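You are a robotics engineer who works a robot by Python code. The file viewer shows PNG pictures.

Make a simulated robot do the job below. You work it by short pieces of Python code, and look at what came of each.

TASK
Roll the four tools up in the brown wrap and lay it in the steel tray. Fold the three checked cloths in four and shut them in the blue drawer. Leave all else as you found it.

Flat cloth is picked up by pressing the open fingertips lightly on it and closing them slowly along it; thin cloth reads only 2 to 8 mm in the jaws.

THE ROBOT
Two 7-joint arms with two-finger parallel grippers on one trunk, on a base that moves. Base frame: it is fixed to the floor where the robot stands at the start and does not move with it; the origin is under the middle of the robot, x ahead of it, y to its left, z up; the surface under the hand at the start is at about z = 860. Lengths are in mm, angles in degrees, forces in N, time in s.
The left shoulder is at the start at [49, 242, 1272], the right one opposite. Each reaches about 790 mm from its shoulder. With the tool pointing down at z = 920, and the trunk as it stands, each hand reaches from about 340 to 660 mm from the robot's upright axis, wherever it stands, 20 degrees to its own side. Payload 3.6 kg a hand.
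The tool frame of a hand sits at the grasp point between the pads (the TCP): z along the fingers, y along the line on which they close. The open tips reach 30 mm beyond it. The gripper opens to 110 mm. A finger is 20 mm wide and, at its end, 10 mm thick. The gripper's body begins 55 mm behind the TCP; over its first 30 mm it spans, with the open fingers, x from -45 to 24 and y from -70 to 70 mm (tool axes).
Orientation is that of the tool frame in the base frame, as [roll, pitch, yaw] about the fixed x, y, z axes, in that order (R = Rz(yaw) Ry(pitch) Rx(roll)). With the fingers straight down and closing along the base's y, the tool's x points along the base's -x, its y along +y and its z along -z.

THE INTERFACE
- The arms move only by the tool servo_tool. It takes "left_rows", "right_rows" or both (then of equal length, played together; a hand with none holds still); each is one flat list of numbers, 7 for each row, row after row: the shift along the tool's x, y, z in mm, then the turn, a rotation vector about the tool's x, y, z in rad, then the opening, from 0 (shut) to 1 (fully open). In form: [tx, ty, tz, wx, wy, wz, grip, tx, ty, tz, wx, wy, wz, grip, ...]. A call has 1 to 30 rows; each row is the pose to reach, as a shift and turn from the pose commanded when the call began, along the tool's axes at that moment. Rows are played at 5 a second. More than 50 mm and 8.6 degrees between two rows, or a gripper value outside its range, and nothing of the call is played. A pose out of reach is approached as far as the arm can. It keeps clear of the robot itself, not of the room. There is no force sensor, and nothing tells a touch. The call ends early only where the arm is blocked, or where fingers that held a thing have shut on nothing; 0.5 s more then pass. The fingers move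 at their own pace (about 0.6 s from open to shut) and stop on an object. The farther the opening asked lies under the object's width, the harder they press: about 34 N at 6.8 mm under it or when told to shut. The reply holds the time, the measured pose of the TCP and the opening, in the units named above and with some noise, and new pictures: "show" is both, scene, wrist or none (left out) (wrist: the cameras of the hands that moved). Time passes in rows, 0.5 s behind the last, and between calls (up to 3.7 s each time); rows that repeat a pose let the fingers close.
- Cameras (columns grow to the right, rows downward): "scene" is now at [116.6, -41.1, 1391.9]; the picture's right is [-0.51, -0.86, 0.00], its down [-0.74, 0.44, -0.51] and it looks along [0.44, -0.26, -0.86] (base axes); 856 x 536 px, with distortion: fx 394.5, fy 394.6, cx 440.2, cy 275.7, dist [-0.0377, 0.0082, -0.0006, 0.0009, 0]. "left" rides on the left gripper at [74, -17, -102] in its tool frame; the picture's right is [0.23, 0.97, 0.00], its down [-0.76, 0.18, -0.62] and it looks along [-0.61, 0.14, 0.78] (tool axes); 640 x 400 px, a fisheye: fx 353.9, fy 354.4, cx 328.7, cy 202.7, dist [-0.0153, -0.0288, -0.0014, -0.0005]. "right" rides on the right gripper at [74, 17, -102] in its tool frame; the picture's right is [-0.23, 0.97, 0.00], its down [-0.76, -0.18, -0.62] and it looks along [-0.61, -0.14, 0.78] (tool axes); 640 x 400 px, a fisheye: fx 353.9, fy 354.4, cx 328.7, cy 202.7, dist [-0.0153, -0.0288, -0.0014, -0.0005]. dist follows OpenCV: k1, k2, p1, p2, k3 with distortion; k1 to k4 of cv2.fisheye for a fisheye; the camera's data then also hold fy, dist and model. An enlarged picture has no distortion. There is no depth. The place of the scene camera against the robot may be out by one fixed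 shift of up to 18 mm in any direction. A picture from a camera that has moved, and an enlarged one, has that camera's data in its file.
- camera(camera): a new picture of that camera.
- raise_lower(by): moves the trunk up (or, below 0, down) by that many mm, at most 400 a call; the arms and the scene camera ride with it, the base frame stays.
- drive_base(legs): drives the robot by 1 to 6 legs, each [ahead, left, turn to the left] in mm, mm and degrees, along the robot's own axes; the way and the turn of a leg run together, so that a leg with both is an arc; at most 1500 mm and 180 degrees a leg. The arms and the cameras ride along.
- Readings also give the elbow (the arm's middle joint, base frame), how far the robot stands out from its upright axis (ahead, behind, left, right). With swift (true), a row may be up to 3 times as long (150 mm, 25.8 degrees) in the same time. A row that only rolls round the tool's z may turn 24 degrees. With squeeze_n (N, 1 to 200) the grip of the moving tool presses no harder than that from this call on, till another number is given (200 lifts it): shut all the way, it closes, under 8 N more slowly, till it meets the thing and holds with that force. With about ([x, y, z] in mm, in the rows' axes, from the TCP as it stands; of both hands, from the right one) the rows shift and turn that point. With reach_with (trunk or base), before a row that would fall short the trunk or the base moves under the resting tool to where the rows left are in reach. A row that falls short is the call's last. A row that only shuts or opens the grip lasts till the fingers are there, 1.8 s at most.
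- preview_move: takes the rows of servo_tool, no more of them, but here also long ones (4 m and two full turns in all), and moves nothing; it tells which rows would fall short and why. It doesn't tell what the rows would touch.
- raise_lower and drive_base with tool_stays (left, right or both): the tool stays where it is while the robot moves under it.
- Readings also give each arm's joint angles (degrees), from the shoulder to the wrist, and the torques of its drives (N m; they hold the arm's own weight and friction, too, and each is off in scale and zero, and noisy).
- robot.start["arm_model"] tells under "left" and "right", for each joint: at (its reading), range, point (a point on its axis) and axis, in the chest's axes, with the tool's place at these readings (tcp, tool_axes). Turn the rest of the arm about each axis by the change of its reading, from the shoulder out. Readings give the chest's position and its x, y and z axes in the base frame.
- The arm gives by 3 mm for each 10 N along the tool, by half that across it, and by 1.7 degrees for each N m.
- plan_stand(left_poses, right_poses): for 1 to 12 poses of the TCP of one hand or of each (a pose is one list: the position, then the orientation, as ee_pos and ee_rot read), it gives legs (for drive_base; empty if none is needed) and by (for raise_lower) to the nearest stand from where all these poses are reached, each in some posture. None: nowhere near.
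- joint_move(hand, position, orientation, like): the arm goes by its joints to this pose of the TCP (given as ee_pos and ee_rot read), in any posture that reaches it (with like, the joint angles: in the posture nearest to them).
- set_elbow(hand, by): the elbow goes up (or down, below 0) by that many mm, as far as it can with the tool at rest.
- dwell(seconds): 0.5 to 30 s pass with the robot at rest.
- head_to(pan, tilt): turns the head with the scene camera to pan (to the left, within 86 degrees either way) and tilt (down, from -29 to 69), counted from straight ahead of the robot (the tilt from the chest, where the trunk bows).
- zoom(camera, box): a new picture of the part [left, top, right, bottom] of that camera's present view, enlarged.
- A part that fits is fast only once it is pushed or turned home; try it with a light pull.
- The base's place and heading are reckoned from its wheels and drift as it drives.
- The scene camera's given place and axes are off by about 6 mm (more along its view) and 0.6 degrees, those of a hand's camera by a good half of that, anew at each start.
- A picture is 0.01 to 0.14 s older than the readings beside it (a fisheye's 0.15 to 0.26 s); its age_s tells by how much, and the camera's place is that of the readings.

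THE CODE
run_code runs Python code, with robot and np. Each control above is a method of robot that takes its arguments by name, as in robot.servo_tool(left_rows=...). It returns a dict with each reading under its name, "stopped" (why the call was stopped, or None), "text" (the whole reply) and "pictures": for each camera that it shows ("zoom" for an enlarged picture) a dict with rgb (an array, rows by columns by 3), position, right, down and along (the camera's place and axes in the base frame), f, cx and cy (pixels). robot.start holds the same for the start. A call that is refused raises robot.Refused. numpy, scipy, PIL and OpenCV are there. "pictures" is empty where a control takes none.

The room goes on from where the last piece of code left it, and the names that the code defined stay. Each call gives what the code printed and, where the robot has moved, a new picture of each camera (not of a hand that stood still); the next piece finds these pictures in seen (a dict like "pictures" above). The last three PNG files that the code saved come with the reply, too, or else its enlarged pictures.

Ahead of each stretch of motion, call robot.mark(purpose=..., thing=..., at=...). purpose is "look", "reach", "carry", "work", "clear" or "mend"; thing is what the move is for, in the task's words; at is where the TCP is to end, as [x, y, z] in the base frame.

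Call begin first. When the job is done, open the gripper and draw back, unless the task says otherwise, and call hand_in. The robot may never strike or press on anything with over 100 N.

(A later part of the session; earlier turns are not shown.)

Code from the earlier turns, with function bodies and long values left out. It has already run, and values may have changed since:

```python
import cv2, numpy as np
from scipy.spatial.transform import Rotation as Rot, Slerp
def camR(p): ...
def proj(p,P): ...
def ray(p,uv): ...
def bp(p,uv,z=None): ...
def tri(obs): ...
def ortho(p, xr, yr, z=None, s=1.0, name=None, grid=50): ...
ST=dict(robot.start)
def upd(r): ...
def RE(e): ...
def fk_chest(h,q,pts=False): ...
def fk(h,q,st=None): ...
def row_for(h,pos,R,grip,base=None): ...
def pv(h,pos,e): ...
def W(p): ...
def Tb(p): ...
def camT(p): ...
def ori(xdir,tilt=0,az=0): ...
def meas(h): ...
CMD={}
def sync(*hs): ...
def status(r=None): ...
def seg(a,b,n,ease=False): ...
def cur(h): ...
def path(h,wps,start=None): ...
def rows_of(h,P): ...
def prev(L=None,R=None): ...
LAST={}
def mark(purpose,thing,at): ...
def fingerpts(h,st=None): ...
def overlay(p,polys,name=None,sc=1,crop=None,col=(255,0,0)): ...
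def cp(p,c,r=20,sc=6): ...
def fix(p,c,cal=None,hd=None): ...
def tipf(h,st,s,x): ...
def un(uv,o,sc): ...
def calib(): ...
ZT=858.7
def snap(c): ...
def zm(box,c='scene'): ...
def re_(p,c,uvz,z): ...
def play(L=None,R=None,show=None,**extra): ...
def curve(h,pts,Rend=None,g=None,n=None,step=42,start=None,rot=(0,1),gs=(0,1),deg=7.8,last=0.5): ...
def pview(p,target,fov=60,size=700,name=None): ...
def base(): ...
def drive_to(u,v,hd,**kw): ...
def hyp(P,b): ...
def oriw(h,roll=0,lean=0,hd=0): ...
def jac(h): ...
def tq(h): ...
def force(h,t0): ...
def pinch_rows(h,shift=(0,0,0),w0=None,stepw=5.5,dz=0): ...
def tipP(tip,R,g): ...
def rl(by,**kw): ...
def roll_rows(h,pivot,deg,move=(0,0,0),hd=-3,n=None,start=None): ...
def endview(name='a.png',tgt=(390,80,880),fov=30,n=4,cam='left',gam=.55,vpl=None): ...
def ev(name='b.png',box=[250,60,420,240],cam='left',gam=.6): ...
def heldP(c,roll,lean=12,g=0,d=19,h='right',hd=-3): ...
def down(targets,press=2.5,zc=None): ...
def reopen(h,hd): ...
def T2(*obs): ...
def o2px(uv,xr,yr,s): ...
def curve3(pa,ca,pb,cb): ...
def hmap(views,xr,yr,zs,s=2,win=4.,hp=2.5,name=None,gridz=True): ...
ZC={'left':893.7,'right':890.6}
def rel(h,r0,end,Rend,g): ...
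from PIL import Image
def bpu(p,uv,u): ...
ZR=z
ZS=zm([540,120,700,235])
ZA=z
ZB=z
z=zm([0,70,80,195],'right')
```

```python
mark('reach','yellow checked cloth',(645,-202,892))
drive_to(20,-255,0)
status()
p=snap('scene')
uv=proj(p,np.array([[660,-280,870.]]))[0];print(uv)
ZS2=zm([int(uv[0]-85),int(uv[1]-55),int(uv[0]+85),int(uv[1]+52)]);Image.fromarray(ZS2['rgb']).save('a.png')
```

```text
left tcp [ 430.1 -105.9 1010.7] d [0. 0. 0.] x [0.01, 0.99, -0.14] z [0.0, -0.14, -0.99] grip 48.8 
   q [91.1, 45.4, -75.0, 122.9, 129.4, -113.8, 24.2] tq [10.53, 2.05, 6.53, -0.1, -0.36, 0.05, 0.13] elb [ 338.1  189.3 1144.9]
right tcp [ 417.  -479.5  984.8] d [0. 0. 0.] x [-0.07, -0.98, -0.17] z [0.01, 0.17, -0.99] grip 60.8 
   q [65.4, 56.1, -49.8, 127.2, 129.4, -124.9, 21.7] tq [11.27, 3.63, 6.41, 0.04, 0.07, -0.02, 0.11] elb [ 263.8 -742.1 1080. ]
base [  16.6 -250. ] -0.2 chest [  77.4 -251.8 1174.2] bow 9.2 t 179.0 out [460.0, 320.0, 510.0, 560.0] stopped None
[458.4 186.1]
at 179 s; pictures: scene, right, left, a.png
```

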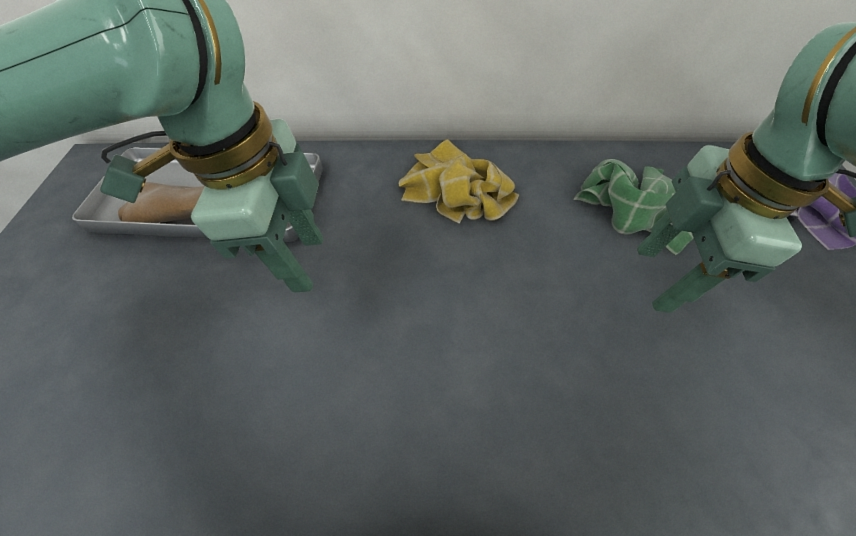

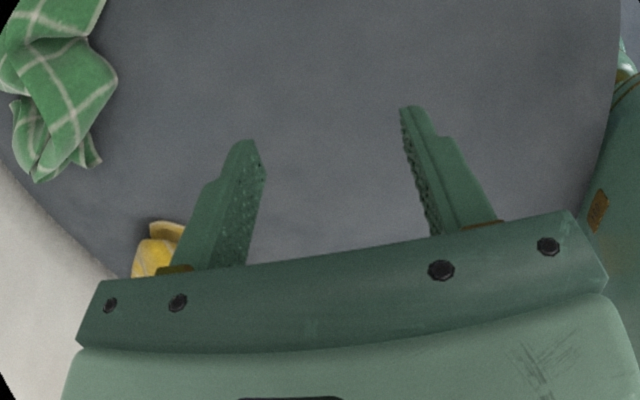

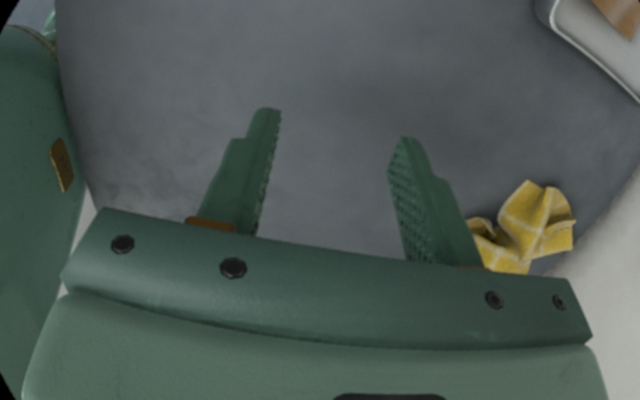

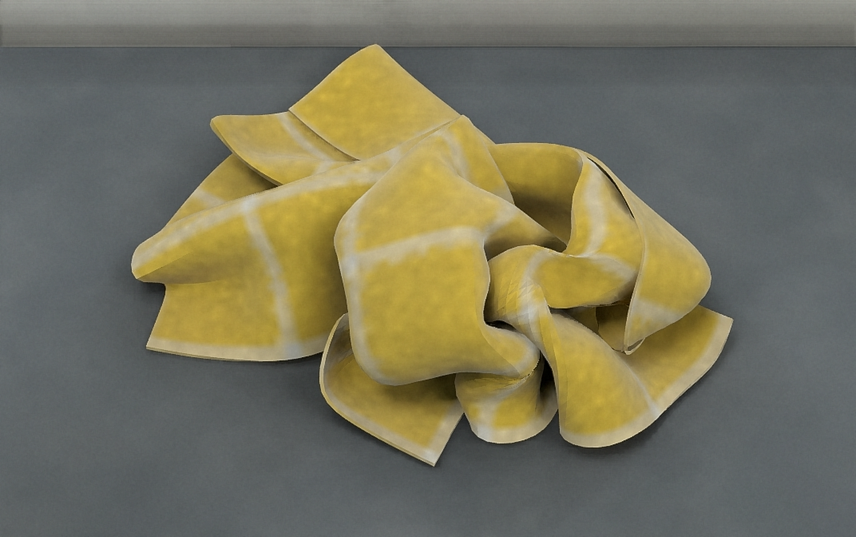

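```python
for nm,a_,b_ in [('A',(169,381),(147,346)),('C',(469,490),(434,464)),('B',(310,103),(376,44)),('foldA',(144,296),(132,268)),('notchA',(170,323),(165,284)),('lineA',(310,393),(290,360)),('crossA',(283,250),(249,205)),('humpfront',(430,417),(388,384)),('Cedge',(358,415),(325,400)),('Ctop',(386,350),(346,314)),('cross2',(405,305),(350,258)),('top',(486,171),(464,116)),('loop',(525,471),(505,442)),('D1',(596,474),(585,446))]:
    print(nm,T2((ZS,a_),(ZS2,b_)))
print('D',T2((ZR,(86,322)),(ZS2,(733,319))))
for uv in [(147,346),(434,464),(733,319)]: print(bp(ZS2,uv,ZT+3).round(0))
print(ZC)
```

```text
A ([635.7, -189.8, 863.4], np.float64(0.8))
C ([583.5, -278.4, 865.1], np.float64(0.5))
B ([771.3, -265.6, 876.1], np.float64(0.4))
foldA ([666.0, -184.3, 871.5], np.float64(1.5))
notchA ([662.4, -194.7, 865.0], np.float64(0.6))
lineA ([625.7, -235.1, 867.1], np.float64(0.5))
crossA ([659.8, -223.0, 899.8], np.float64(0.3))
humpfront ([601.9, -264.7, 880.2], np.float64(0.6))
Cedge ([608.4, -245.8, 870.8], np.float64(2.0))
Ctop ([623.2, -252.4, 889.0], np.float64(0.2))
cross2 ([627.4, -253.5, 906.1], np.float64(1.2))
top ([678.1, -289.3, 918.0], np.float64(0.5))
loop ([593.6, -300.6, 863.4], np.float64(0.6))
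D1 ([593.8, -325.3, 861.4], np.float64(0.4))
D ([705.1, -391.9, 806.5], np.float64(2.7))
[ 639. -190.  862.]
[ 587. -279.  862.]
[ 649. -378.  862.]
{'left': 893.7, 'right': 890.6}
at 179 s; pictures: none, as the robot has not moved
```

```python
mark('reach','corner of the yellow cloth',(646,-216,892))
L=curve('left',[(600,-195,975),(640,-214,950),(644,-215,928)],ori(160),g=37,rot=(0,.85))
R=curve('right',[(470,-430,975),(520,-385,960)],ori(180),g=38,n=len(L))
if prev(L,R): play(L,R,squeeze_n=200)
status()
ZL=zm([200,30,480,260],'left');Image.fromarray(ZL['rgb']).save('a.png')
ZR=zm([220,60,520,280],'right');Image.fromarray(ZR['rgb']).save('b.png')
```

```text
preview(12 rows): every row is in reach
left tcp [ 643.8 -215.5  927.9] d [-0.2 -0.5 -0.1] x [-0.94, 0.34, 0.0] z [0.0, 0.0, -1.0] grip 38.5 
   q [92.8, -1.2, -87.9, 39.4, 117.1, -104.7, 54.1] tq [16.85, 1.45, 4.14, 0.48, -0.34, 0.04, 0.16] elb [ 407.6  -49.2 1138.8]
right tcp [ 519.8 -385.4  960.1] d [-0.2 -0.4  0.1] x [-1.0, -0.0, 0.0] z [-0.0, -0.0, -1.0] grip 37.8 
   q [87.5, 30.8, -78.4, 97.7, 121.5, -119.7, 105.6] tq [15.33, 1.21, 7.68, 0.28, -0.02, 0.04, 0.03] elb [ 371.6 -631.2 1121.1]
base [  16.5 -249.7] -0.2 chest [  77.5 -252.8 1175.1] bow 9.1 t 182.0 out [680.0, 320.0, 300.0, 450.0] stopped None
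at 182 s; pictures: scene, right, left, a.png, b.png
```

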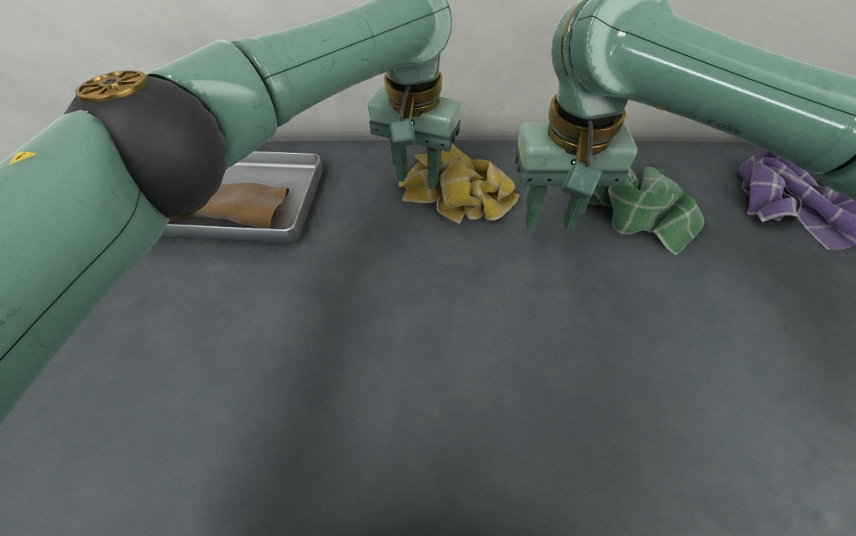

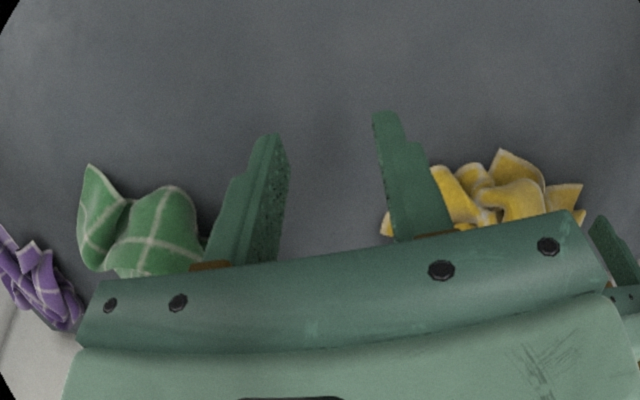

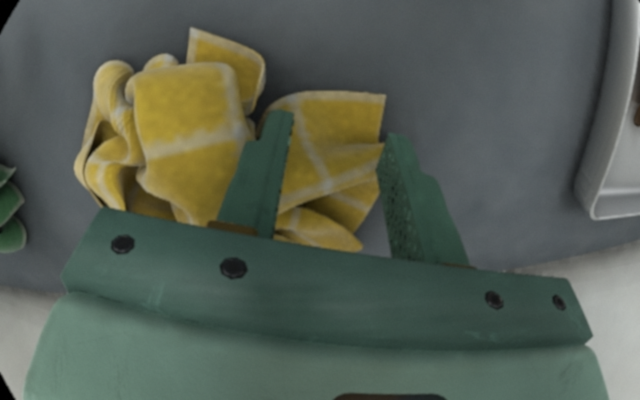

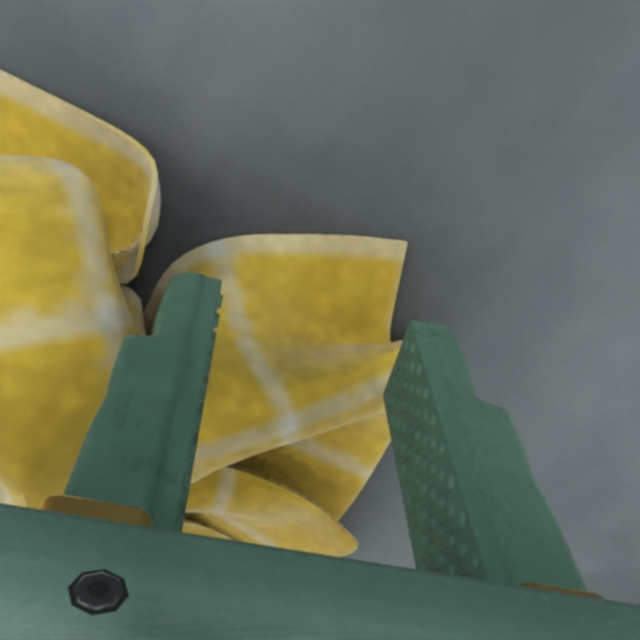

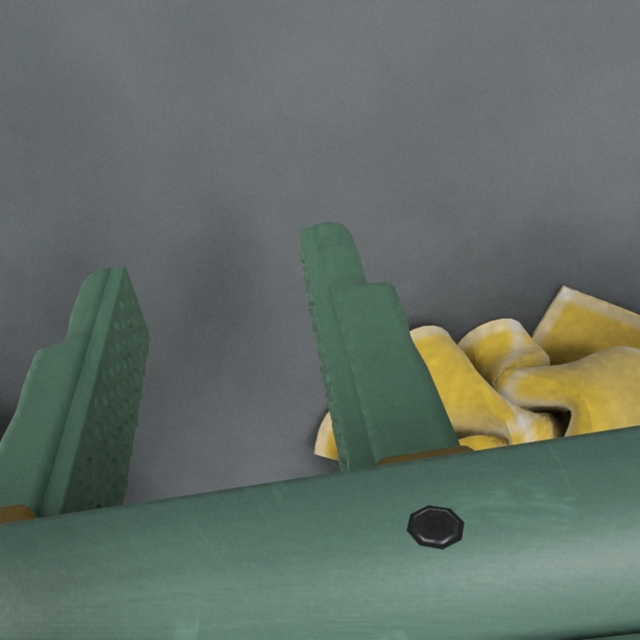

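```python
import cv2
def foot(p,c,xdir,w,z,name=None,img=None,col=(255,0,0)):
    "draw fingertip footprints"
    im=np.ascontiguousarray(p['rgb']).copy() if img is None else img
    R=ori(xdir) if np.isscalar(xdir) else xdir
    for s in(1,-1):
        Q=np.array([[x,s*y,0] for x,y in[(10,w/2),(-10,w/2),(-10,w/2+10),(10,w/2+10)]])
        P=R.apply(Q)+[c[0],c[1],z]
        cv2.polylines(im,[proj(p,P).round().astype(np.int32)],True,col,1,cv2.LINE_AA)
    if name: Image.fromarray(im).save(name)
    return im
print(bp(ZL,(407,241),864).round(1),bp(ZL,(391,338),866).round(1),bp(ZL,(232,236),867).round(1))
print(T2((ZL,(407,241)),(ZS2,(147,346))),T2((ZL,(289,428)),(ZS2,(249,205))))
print('C right',bp(ZR,(563,286),862).round(1))
foot(ZL,(644,-215),160,38,863,'a.png');
```

```text
[ 637.1 -188.6  864. ] [ 662.4 -193.6  866. ] [ 629.4 -230.8  867. ]
([637.5, -189.1, 862.8], np.float64(0.6)) ([670.8, -222.4, 890.7], np.float64(0.3))
C right [ 583.4 -276.6  862. ]
at 182 s; pictures: a.png
```

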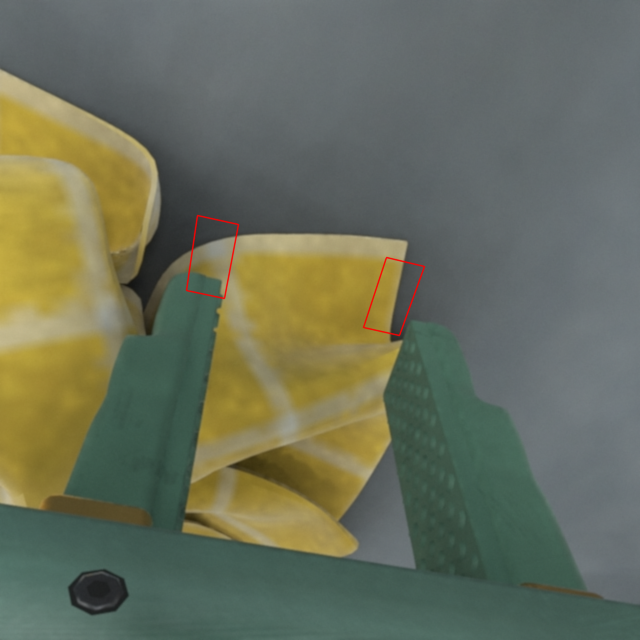

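```python
down({'left':(644,-215.5,38)},press=3)
give=meas('left')[0][2]-CMD['left'][0][2]
dz=0 if give>1.6 else -1.5
play(pinch_rows('left',dz=dz)[:-1])
status()
ZL=zm([200,30,480,260],'left');Image.fromarray(ZL['rgb']).save('a.png')
ZS2=zm([373,131,543,238]);Image.fromarray(ZS2['rgb']).save('b.png')
```

```text
left at [ 644.2 -215.6  892.9] give [ 0.2 -0.1  2.2] w 35.5
left tcp [ 643.9 -216.4  892.8] d [-0.1 -0.9  2.1] x [-0.94, 0.35, -0.01] z [0.01, -0.0, -1.0] grip 2.8 
   q [89.2, -2.4, -88.1, 36.6, 112.8, -99.9, 50.3] tq [14.08, 0.37, 2.94, 0.37, -0.1, -0.01, 0.21] elb [ 403.9  -55.5 1119.9]
right tcp [ 519.2 -385.5  960.1] d [-0.8 -0.5  0.1] x [-1.0, -0.0, -0.0] z [0.0, -0.0, -1.0] grip 37.8 
   q [87.4, 30.9, -78.3, 97.8, 121.5, -119.7, 105.5] tq [15.72, 0.9, 7.37, -0.08, 0.05, -0.01, 0.03] elb [ 371.3 -632.5 1121.1]
base [  16.5 -249.7] -0.2 chest [  76.8 -252.4 1175.1] bow 9.1 t 190.6 out [680.0, 320.0, 300.0, 450.0] stopped None
at 191 s; pictures: scene, left, a.png, b.png
```

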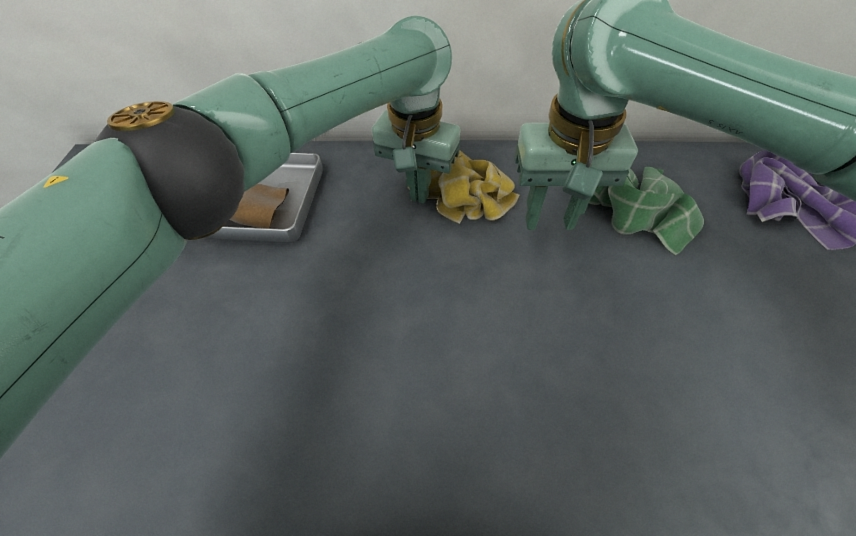

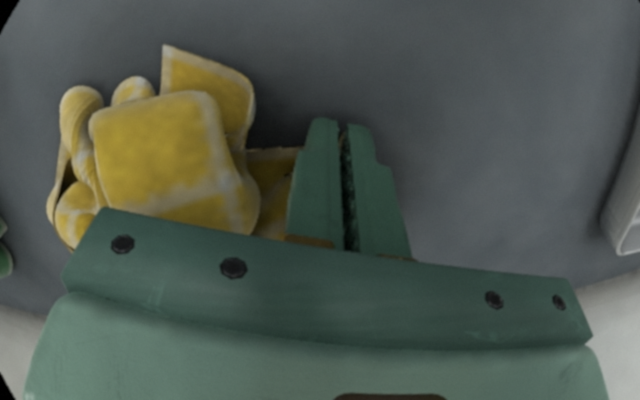

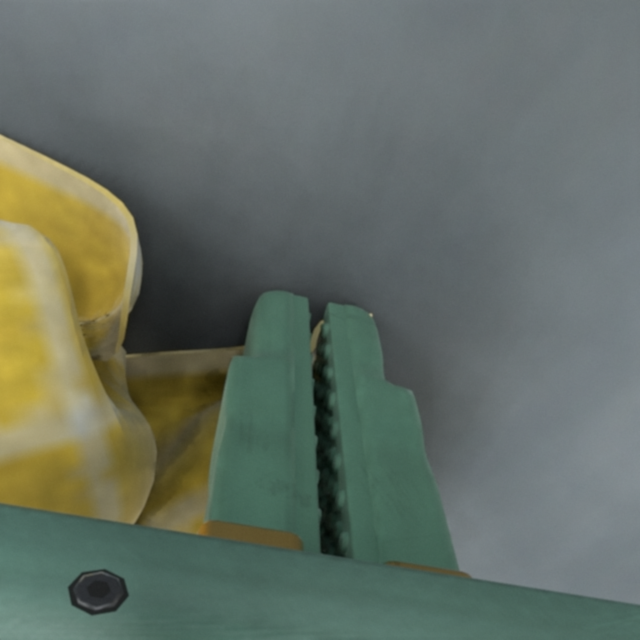

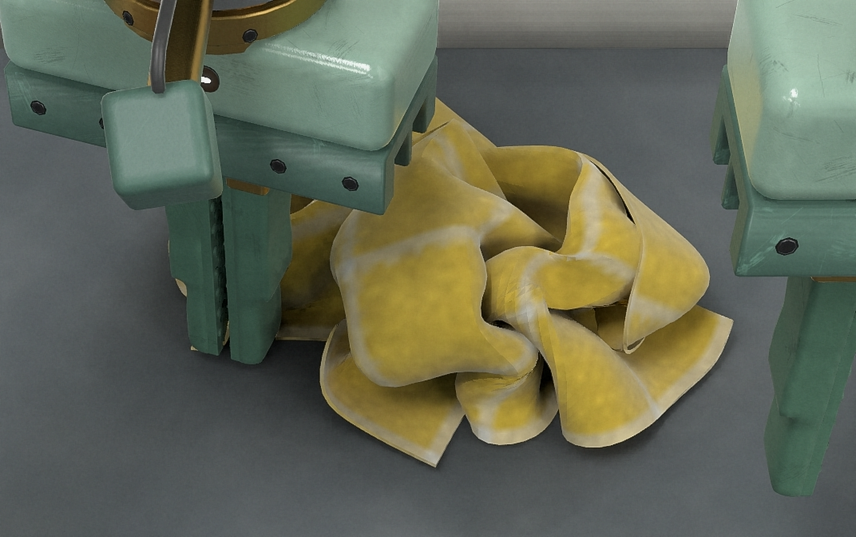

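```python
mark('work','yellow cloth: draw the corner out',(630,-130,910))
L=path('left',[((644,-212,901),None,0,-1),((630,-128,908),ori(168),0,24)])
if prev(L): play(L)
status()
ZS2=zm([330,125,540,256]);Image.fromarray(ZS2['rgb']).save('a.png')
ZR=zm([400,100,600,260],'right');Image.fromarray(ZR['rgb']).save('b.png')
ZL=zm([20,40,340,260],'left');Image.fromarray(ZL['rgb']).save('c.png')
```

```text
preview(5 rows): every row is in reach
left tcp [ 630.1 -128.4  908.3] d [ 0.1 -0.4  0.3] x [-0.98, 0.21, -0.0] z [0.0, -0.0, -1.0] grip 2.8 
   q [90.3, 16.9, -88.0, 60.2, 114.9, -102.8, 63.7] tq [16.57, 1.16, 5.89, 0.06, -0.24, -0.23, 0.14] elb [ 402.8   50.  1126. ]
right tcp [ 519.7 -385.7  959.9] d [-0.3 -0.7 -0.1] x [-1.0, -0.0, -0.0] z [0.0, -0.0, -1.0] grip 37.8 
   q [87.4, 30.9, -78.3, 97.8, 121.5, -119.7, 105.5] tq [16.18, 0.2, 7.66, 0.08, 0.02, -0.03, 0.01] elb [ 371.3 -632.5 1121.1]
base [  16.5 -249.7] -0.2 chest [  77.6 -252.7 1175.1] bow 9.1 t 192.2 out [660.0, 320.0, 370.0, 450.0] stopped None
at 192 s; pictures: scene, left, a.png, b.png, c.png
```

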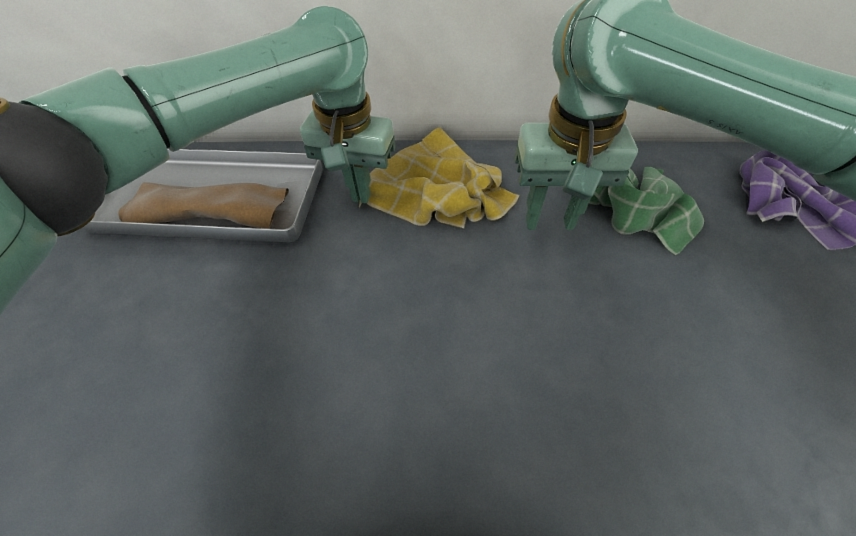

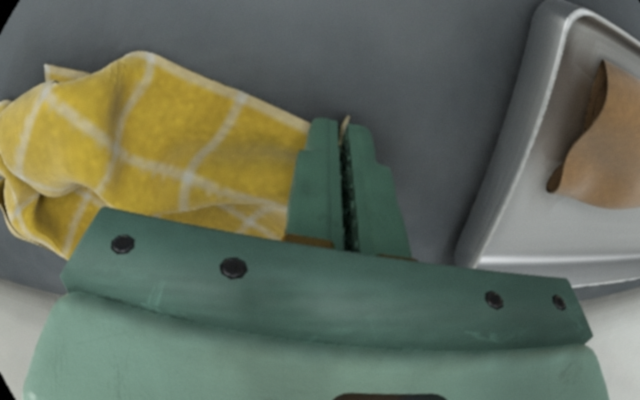

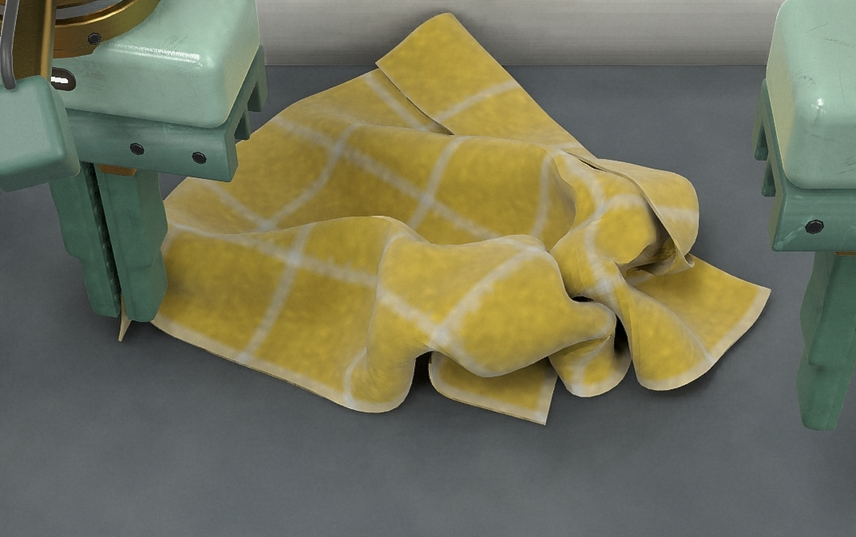

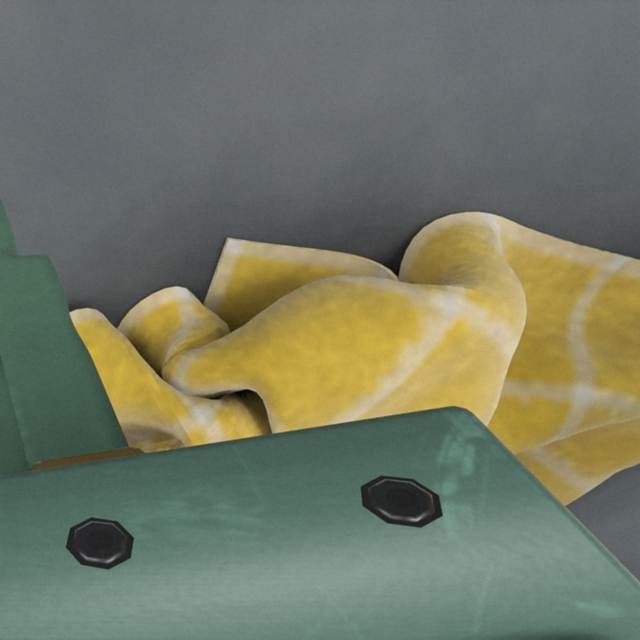

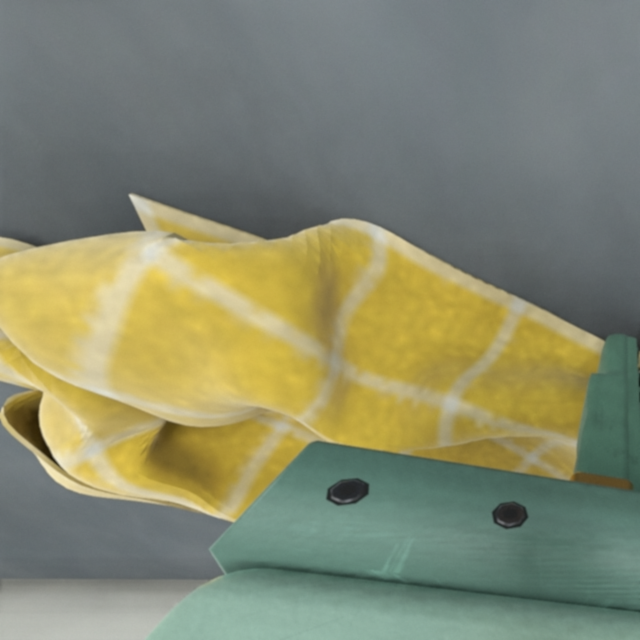

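```python
print('C',T2((ZS2,(546,424)),(ZR,(227,238))),T2((ZS2,(546,424)),(ZL,(129,194))))
print('cross',T2((ZS2,(437,338)),(ZL,(156,250))),T2((ZS2,(437,338)),(ZR,(455,305))))
print('hem2',T2((ZS2,(348,403)),(ZR,(495,217))),'hem1',T2((ZS2,(241,362)),(ZR,(628,257))))
for uv in [(227,238),(300,246),(370,260),(397,275),(204,303)]: print(uv,bp(ZR,uv,863).round(0))
for uv in [(495,377),(470,370),(530,366)]:print('hump',[bp(ZS2,uv,zz).round(0) for zz in (875,885)])
print('humpR',[bp(ZR,(345,276),zz).round(0) for zz in (875,885,895)])
foot(ZR,(580,-257),170,36,863,'a.png');foot(ZS2,(580,-257),170,36,863,'b.png');
```

```text
C ([572.2, -285.5, 866.9], np.float64(0.8)) ([579.5, -286.5, 861.5], np.float64(1.4))
cross ([584.8, -246.3, 901.8], np.float64(1.6)) ([579.5, -245.6, 904.3], np.float64(0.5))
hem2 ([582.3, -213.0, 867.2], np.float64(1.3)) hem1 ([603.9, -172.2, 867.3], np.float64(0.9))
(227, 238) [ 574. -284.  863.]
(300, 246) [ 581. -263.  863.]
(370, 260) [ 591. -242.  863.]
(397, 275) [ 598. -234.  863.]
(204, 303) [ 595. -289.  863.]
hump [array([ 589., -267.,  875.]), array([ 580., -266.,  885.])]
hump [array([ 593., -258.,  875.]), array([ 583., -257.,  885.])]
hump [array([ 594., -280.,  875.]), array([ 585., -279.,  885.])]
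humpR [array([ 586., -256.,  875.]), array([ 578., -262.,  885.]), array([ 571., -268.,  895.])]
at 192 s; pictures: a.png, b.png
```

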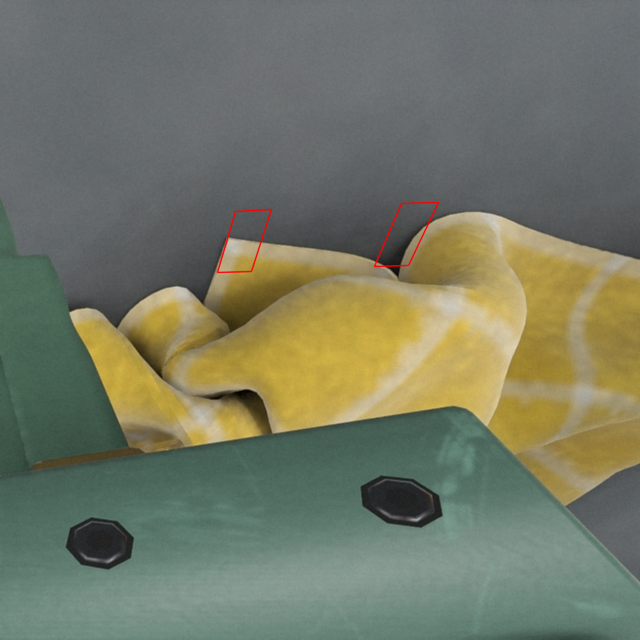

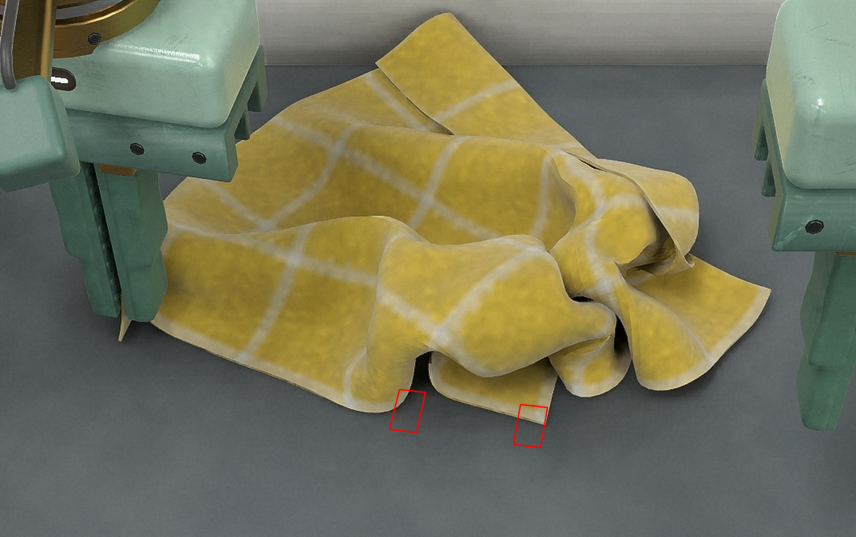

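```python
mark('work','yellow cloth: draw the corner out',(650,-75,935))
L=path('left',[((650,-76,935),ori(172),0,22)])
if prev(L): play(L)
ZS2=zm([310,125,530,262]);Image.fromarray(ZS2['rgb']).save('a.png')
ZR=zm([400,100,600,260],'right');Image.fromarray(ZR['rgb']).save('b.png')
print(ST['left_grip_width'])
```

```text
preview(3 rows): every row is in reach
2.8
at 193 s; pictures: scene, left, a.png, b.png
```

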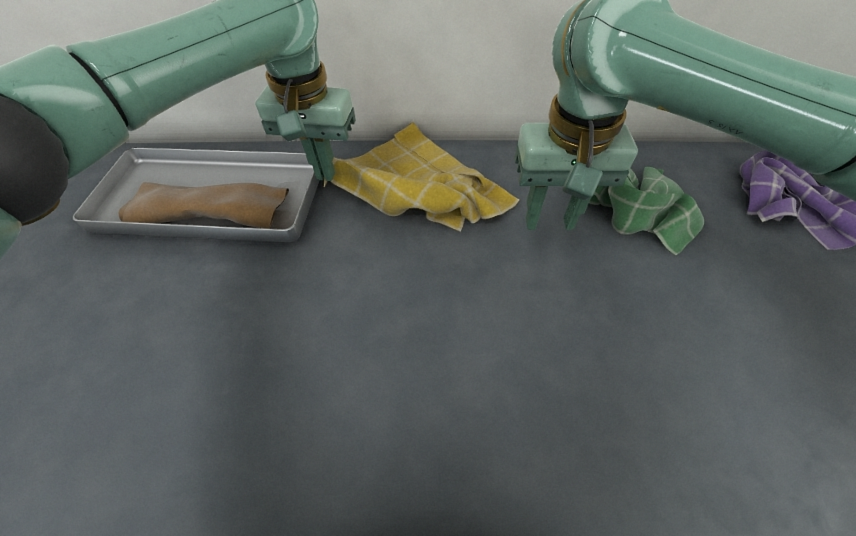

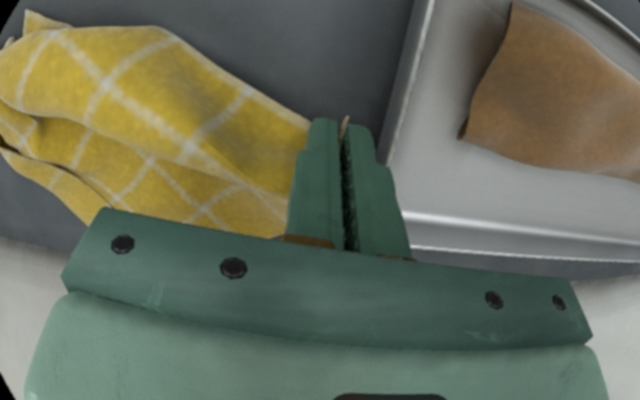

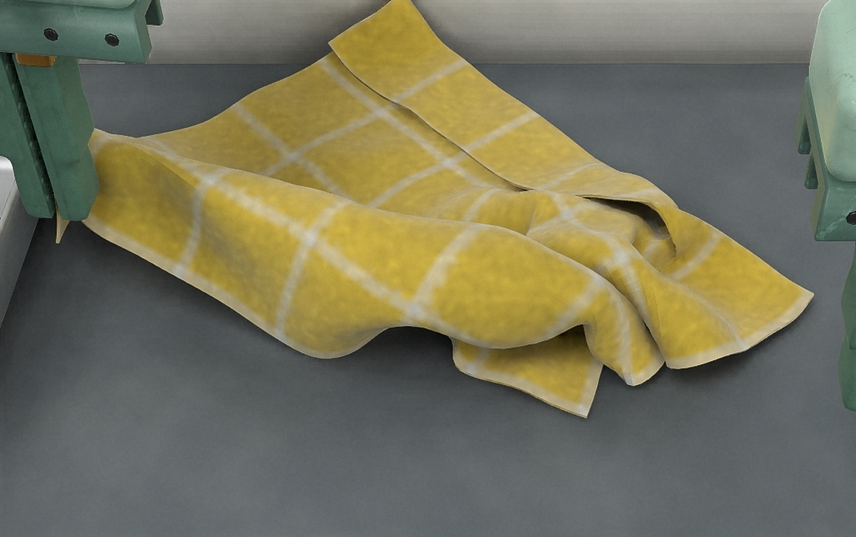

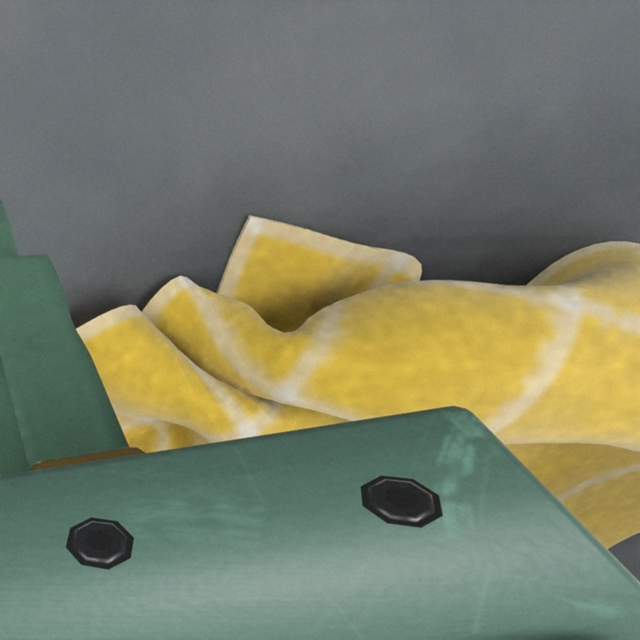

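```python
print('C',T2((ZS2,(587,417)),(ZR,(249,215))))
print('line5',T2((ZS2,(474,375)),(ZR,(402,254))),'cross',T2((ZS2,(412,313)),(ZR,(567,297))),'line5 on hump',T2((ZS2,(545,338)),(ZR,(335,325))))
for uv in [(249,215),(330,235),(402,254),(421,265),(218,291)]: print(uv,bp(ZR,uv,864).round(0))
for uv in [(500,347),(545,338)]:print('hump',[bp(ZS2,uv,zz).round(0) for zz in (875,885,895)])
print('humpR',[bp(ZR,(400,282),zz).round(0) for zz in (875,885,895)])
foot(ZR,(580,-254),153,34,863,'a.png');foot(ZS2,(580,-254),153,34,863,'b.png');
```

```text
C ([565.5, -280.4, 867.8], np.float64(0.9))
line5 ([586.8, -237.3, 869.0], np.float64(0.6)) cross ([587.8, -214.9, 900.2], np.float64(1.6)) line5 on hump ([590.6, -264.2, 887.7], np.float64(1.3))
(249, 215) [ 567. -279.  864.]
(330, 235) [ 579. -256.  864.]
(402, 254) [ 590. -234.  864.]
(421, 265) [ 595. -228.  864.]
(218, 291) [ 591. -286.  864.]
hump [array([ 597., -247.,  875.]), array([ 587., -247.,  885.]), array([ 577., -247.,  895.])]
hump [array([ 601., -265.,  875.]), array([ 591., -264.,  885.]), array([ 582., -264.,  895.])]
humpR [array([ 591., -240.,  875.]), array([ 584., -247.,  885.]), array([ 576., -254.,  895.])]
at 193 s; pictures: a.png, b.png
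```

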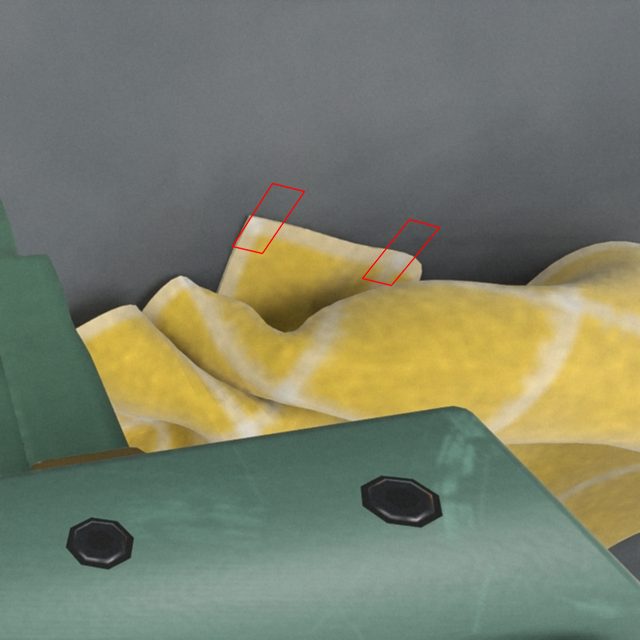

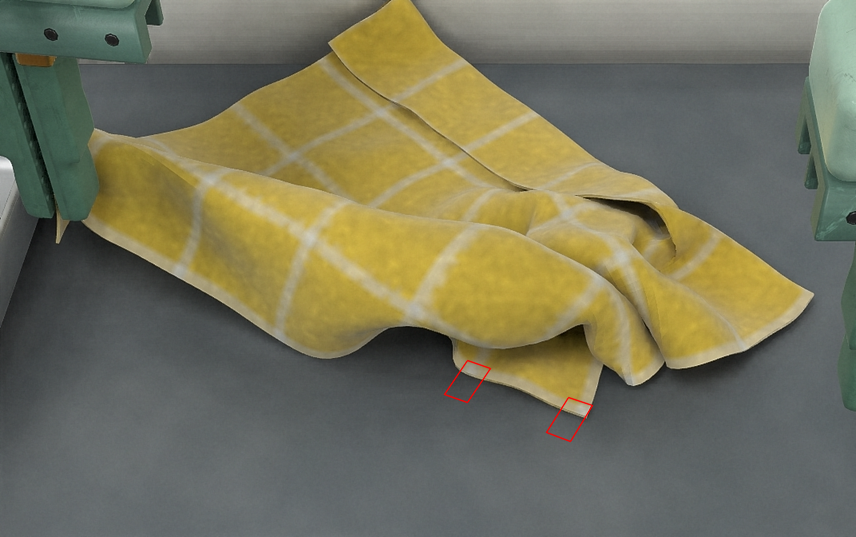

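```python
mark('reach','second corner of the yellow cloth',(584,-259,889))
R=curve('right',[(545,-290,935),(562,-255,912),(577,-257.5,903),(584,-259,899)],ori(168),g=34,step=36)
R+=path('right',[((584,-259,887.6),None,34,-3)],start=R[-1])
if prev(None,R): play(None,R)
print(meas('right')[0],meas('right')[0]-CMD['right'][0],ST['right_grip_width'])
ZR=zm([190,40,470,260],'right');Image.fromarray(ZR['rgb']).save('a.png')
give=meas('right')[0][2]-CMD['right'][0][2]
play(None,pinch_rows('right',dz=0 if give>1.6 else -1.5)[:-1])
status()
ZR=zm([190,40,470,260],'right');Image.fromarray(ZR['rgb']).save('b.png')
```

```text
preview(9 rows): every row is in reach
[ 583.7 -258.6  889.9] [-0.3  0.4  2.3] 34.8
left tcp [649.9 -75.7 935.2] d [-0.1  0.3  0.2] x [-0.99, 0.14, 0.0] z [-0.0, -0.0, -1.0] grip 2.8 
   q [92.8, 20.8, -86.3, 56.4, 118.1, -106.5, 61.6] tq [16.81, 1.53, 5.62, 0.26, -0.26, -0.17, 0.24] elb [ 399.7   70.6 1138.8]
right tcp [ 583.9 -258.4  889.9] d [-0.1  0.6  2.3] x [-0.98, 0.2, -0.01] z [0.01, 0.0, -1.0] grip 2.8 
   q [83.0, 2.3, -79.5, 59.9, 106.2, -109.5, 102.6] tq [14.64, -0.18, 4.98, -0.05, 0.05, -0.18, 0.08] elb [ 396.5 -480.8 1088.9]
base [  16.5 -249.7] -0.2 chest [  77.4 -252.  1174. ] bow 9.2 t 202.7 out [680.0, 320.0, 390.0, 300.0] stopped None
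at 203 s; pictures: scene, right, a.png, b.png
```

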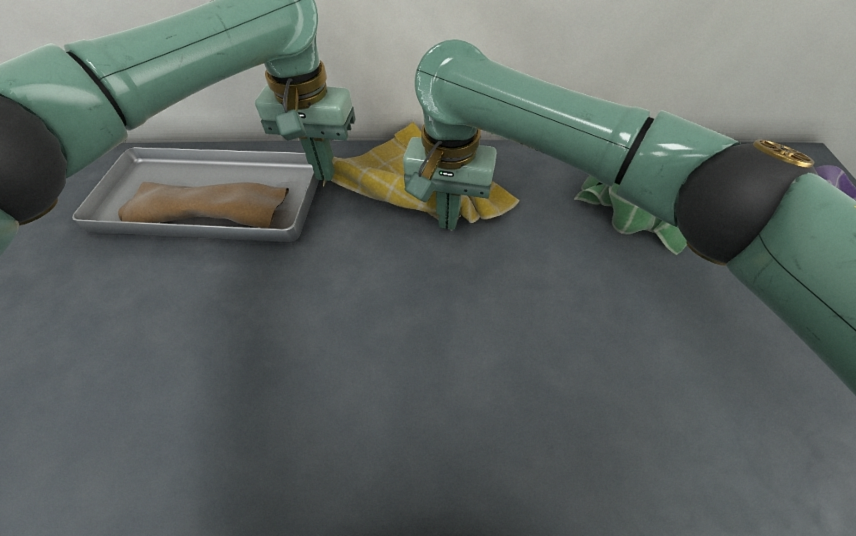

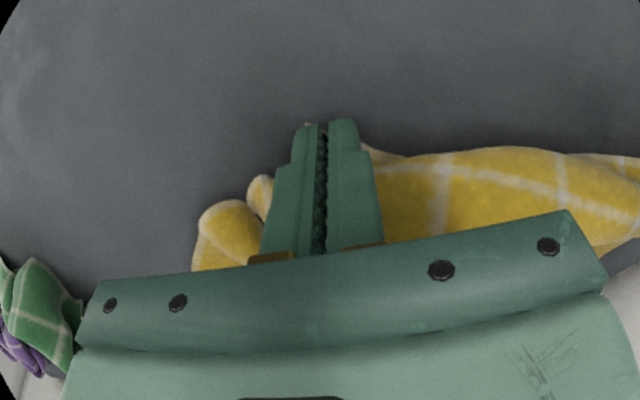

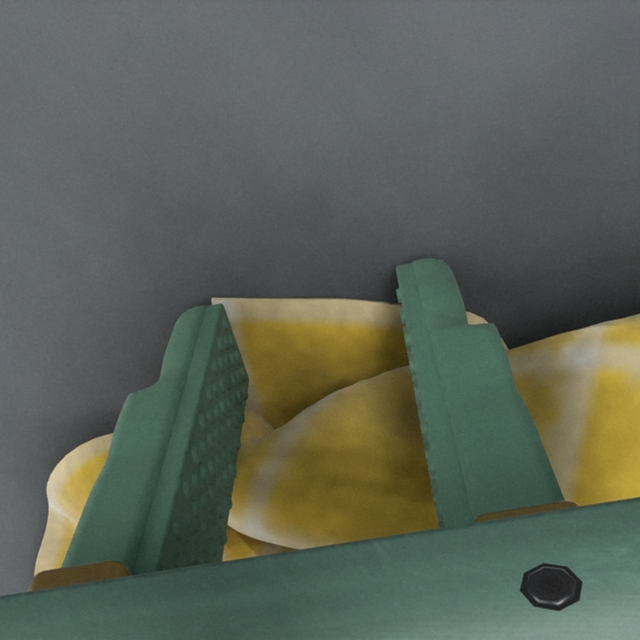

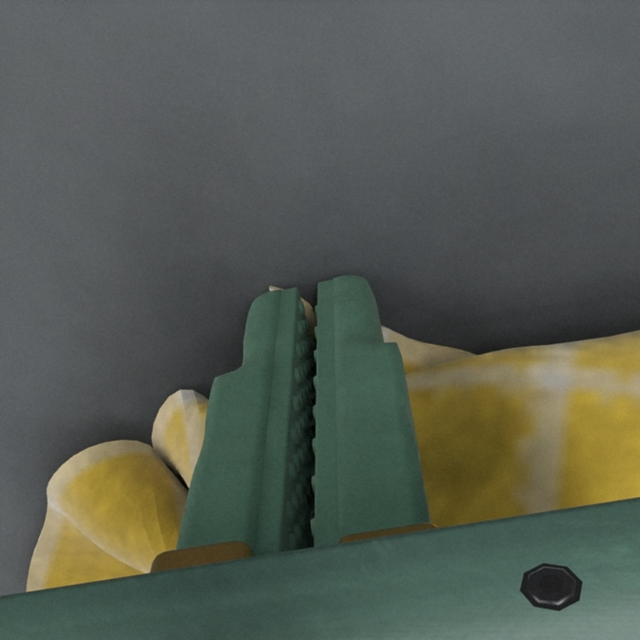

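```python
for u,z,t in [(420,1220,0),(420,1220,15),(480,1220,0),(480,1220,20),(350,1220,0),(350,1200,25),(450,1100,0)]:
    Lp=curve('left',[(u,-144,z)],ori(180,t,0));Rp=curve('right',[(u,-356,z)],ori(180,t,0),n=len(Lp))
    print(u,z,t,end=' ');prev(Lp,Rp)
print(robot.start['arm_model']['left']['range'])
```

```text
420 1220 0 preview(10 rows): left hand would fall short: row 9, 10 (row 9: joint 5 at its end (1 is at the shoulder); short by 6.0 mm and 0.0 degrees; another posture of the arm reaches the last pose)
right hand would fall short: row 10 (row 10: joint 5 at its end (1 is at the shoulder); short by 25.0 mm and 1.0 degrees; another posture of the arm reaches the last pose)
420 1220 15 preview(10 rows): every row is in reach
480 1220 0 preview(10 rows): left hand would fall short: row 9, 10 (row 9: joint 5 at its end (1 is at the shoulder); short by 15.0 mm and 0.0 degrees; another posture of the arm reaches the last pose)
right hand would fall short: row 10 (row 10: joint 5 at its end (1 is at the shoulder); short by 12.0 mm and 1.0 degrees; another posture of the arm reaches the last pose)
480 1220 20 preview(10 rows): every row is in reach
350 1220 0 preview(11 rows): left hand would fall short: row 10, 11 (row 10: joint 5 at its end (1 is at the shoulder); short by 26.0 mm and 1.0 degrees; another posture of the arm reaches the last pose)
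right hand would fall short: row 10, 11 (row 10: joint 5 at its end (1 is at the shoulder); short by 20.0 mm and 1.0 degrees; another posture of the arm reaches the last pose)
350 1200 25 preview(11 rows): every row is in reach
450 1100 0 preview(7 rows): every row is in reach
[[-66.0, 170.0], [-23.0, 147.0], [-147.0, 147.0], [2.0, 144.0], [-164.0, 164.0], [-164.0, 164.0], [-172.0, 172.0]]
at 203 s; pictures: scene
```

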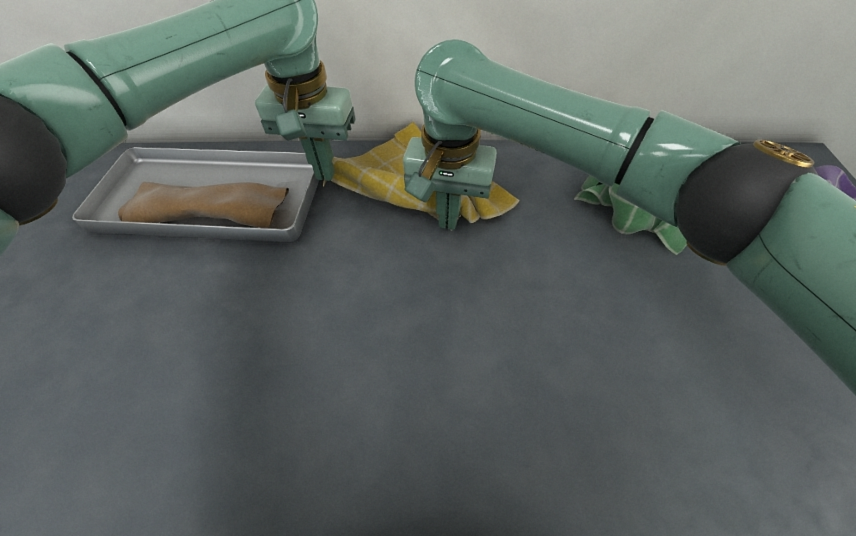

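```python
mark('work','yellow cloth: lift by two corners to open it',(420,-250,1205))
def pair(cs,seps,Rl,Rr,n=None,step=40,vc=None):
    "both hands: centre path through cs, hand offsets blend to +-sep/2 in the first part"
    pl,R0l,gl=cur('left');pr,R0r,gr=cur('right');c0=(pl+pr)/2;d0=pl-pr
    C=curve('left',cs,start=(c0,R0l,0),step=step,n=n);N=len(C);Lq=[];Rq=[]
    a0=np.arctan2(d0[0],d0[1]);s0=np.linalg.norm(d0[:2])
    for i,(c,_,_) in enumerate(C):
        t=(i+1)/N;f=min(1,t/0.45);f=f*f*(3-2*f)
        a=a0*(1-f);dz=d0[2]*(1-min(1,t/0.2));s3=np.linalg.norm(d0)+(seps-np.linalg.norm(d0))*f;s=np.sqrt(s3**2-dz**2)
        d=np.array([s*np.sin(a),s*np.cos(a),dz])
        bl=lambda R0,R1:R0*Rot.from_rotvec((R0.inv()*R1).as_rotvec()*t)
        Lq.append((c+d/2,bl(R0l,Rl),gl));Rq.append((c-d/2,bl(R0r,Rr),gr))
    return Lq,Rq
L,R=pair([(600,-190,960),(500,-250,1090),(420,-250,1205)],203,ori(180,14,0),ori(180,14,0),step=34)
if prev(L,R): play(L,R)
status()
upd(robot.head_to(pan=0,tilt=40))
p=snap('scene');Image.fromarray(p['rgb']).save('a.png')
```

```text
preview(12 rows): every row is in reach
left tcp [ 419.4 -148.8 1204.4] d [-0.6 -0.3 -0.6] x [-0.97, 0.0, -0.25] z [0.25, -0.0, -0.97] grip 2.8 
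   q [139.0, 32.9, -91.4, 114.1, 151.8, -113.2, 119.0] tq [9.06, 1.16, 5.47, -3.78, -0.58, -0.17, 0.22] elb [ 314.6  132.4 1348. ]
right tcp [ 420.3 -352.5 1205.1] d [ 0.3 -1.   0.1] x [-0.97, 0.01, -0.24] z [0.24, 0.0, -0.97] grip 2.5 
   q [126.9, 30.3, -77.8, 112.7, 154.6, -128.2, 131.4] tq [11.82, -0.3, 6.18, -4.47, -0.07, -0.17, 0.0] elb [ 342.1 -628.9 1308. ]
base [  16.5 -249.7] -0.2 chest [  77.7 -252.3 1173.6] bow 9.2 t 205.6 out [430.0, 320.0, 440.0, 440.0] stopped None
at 208 s; pictures: scene, right, left, a.png
```

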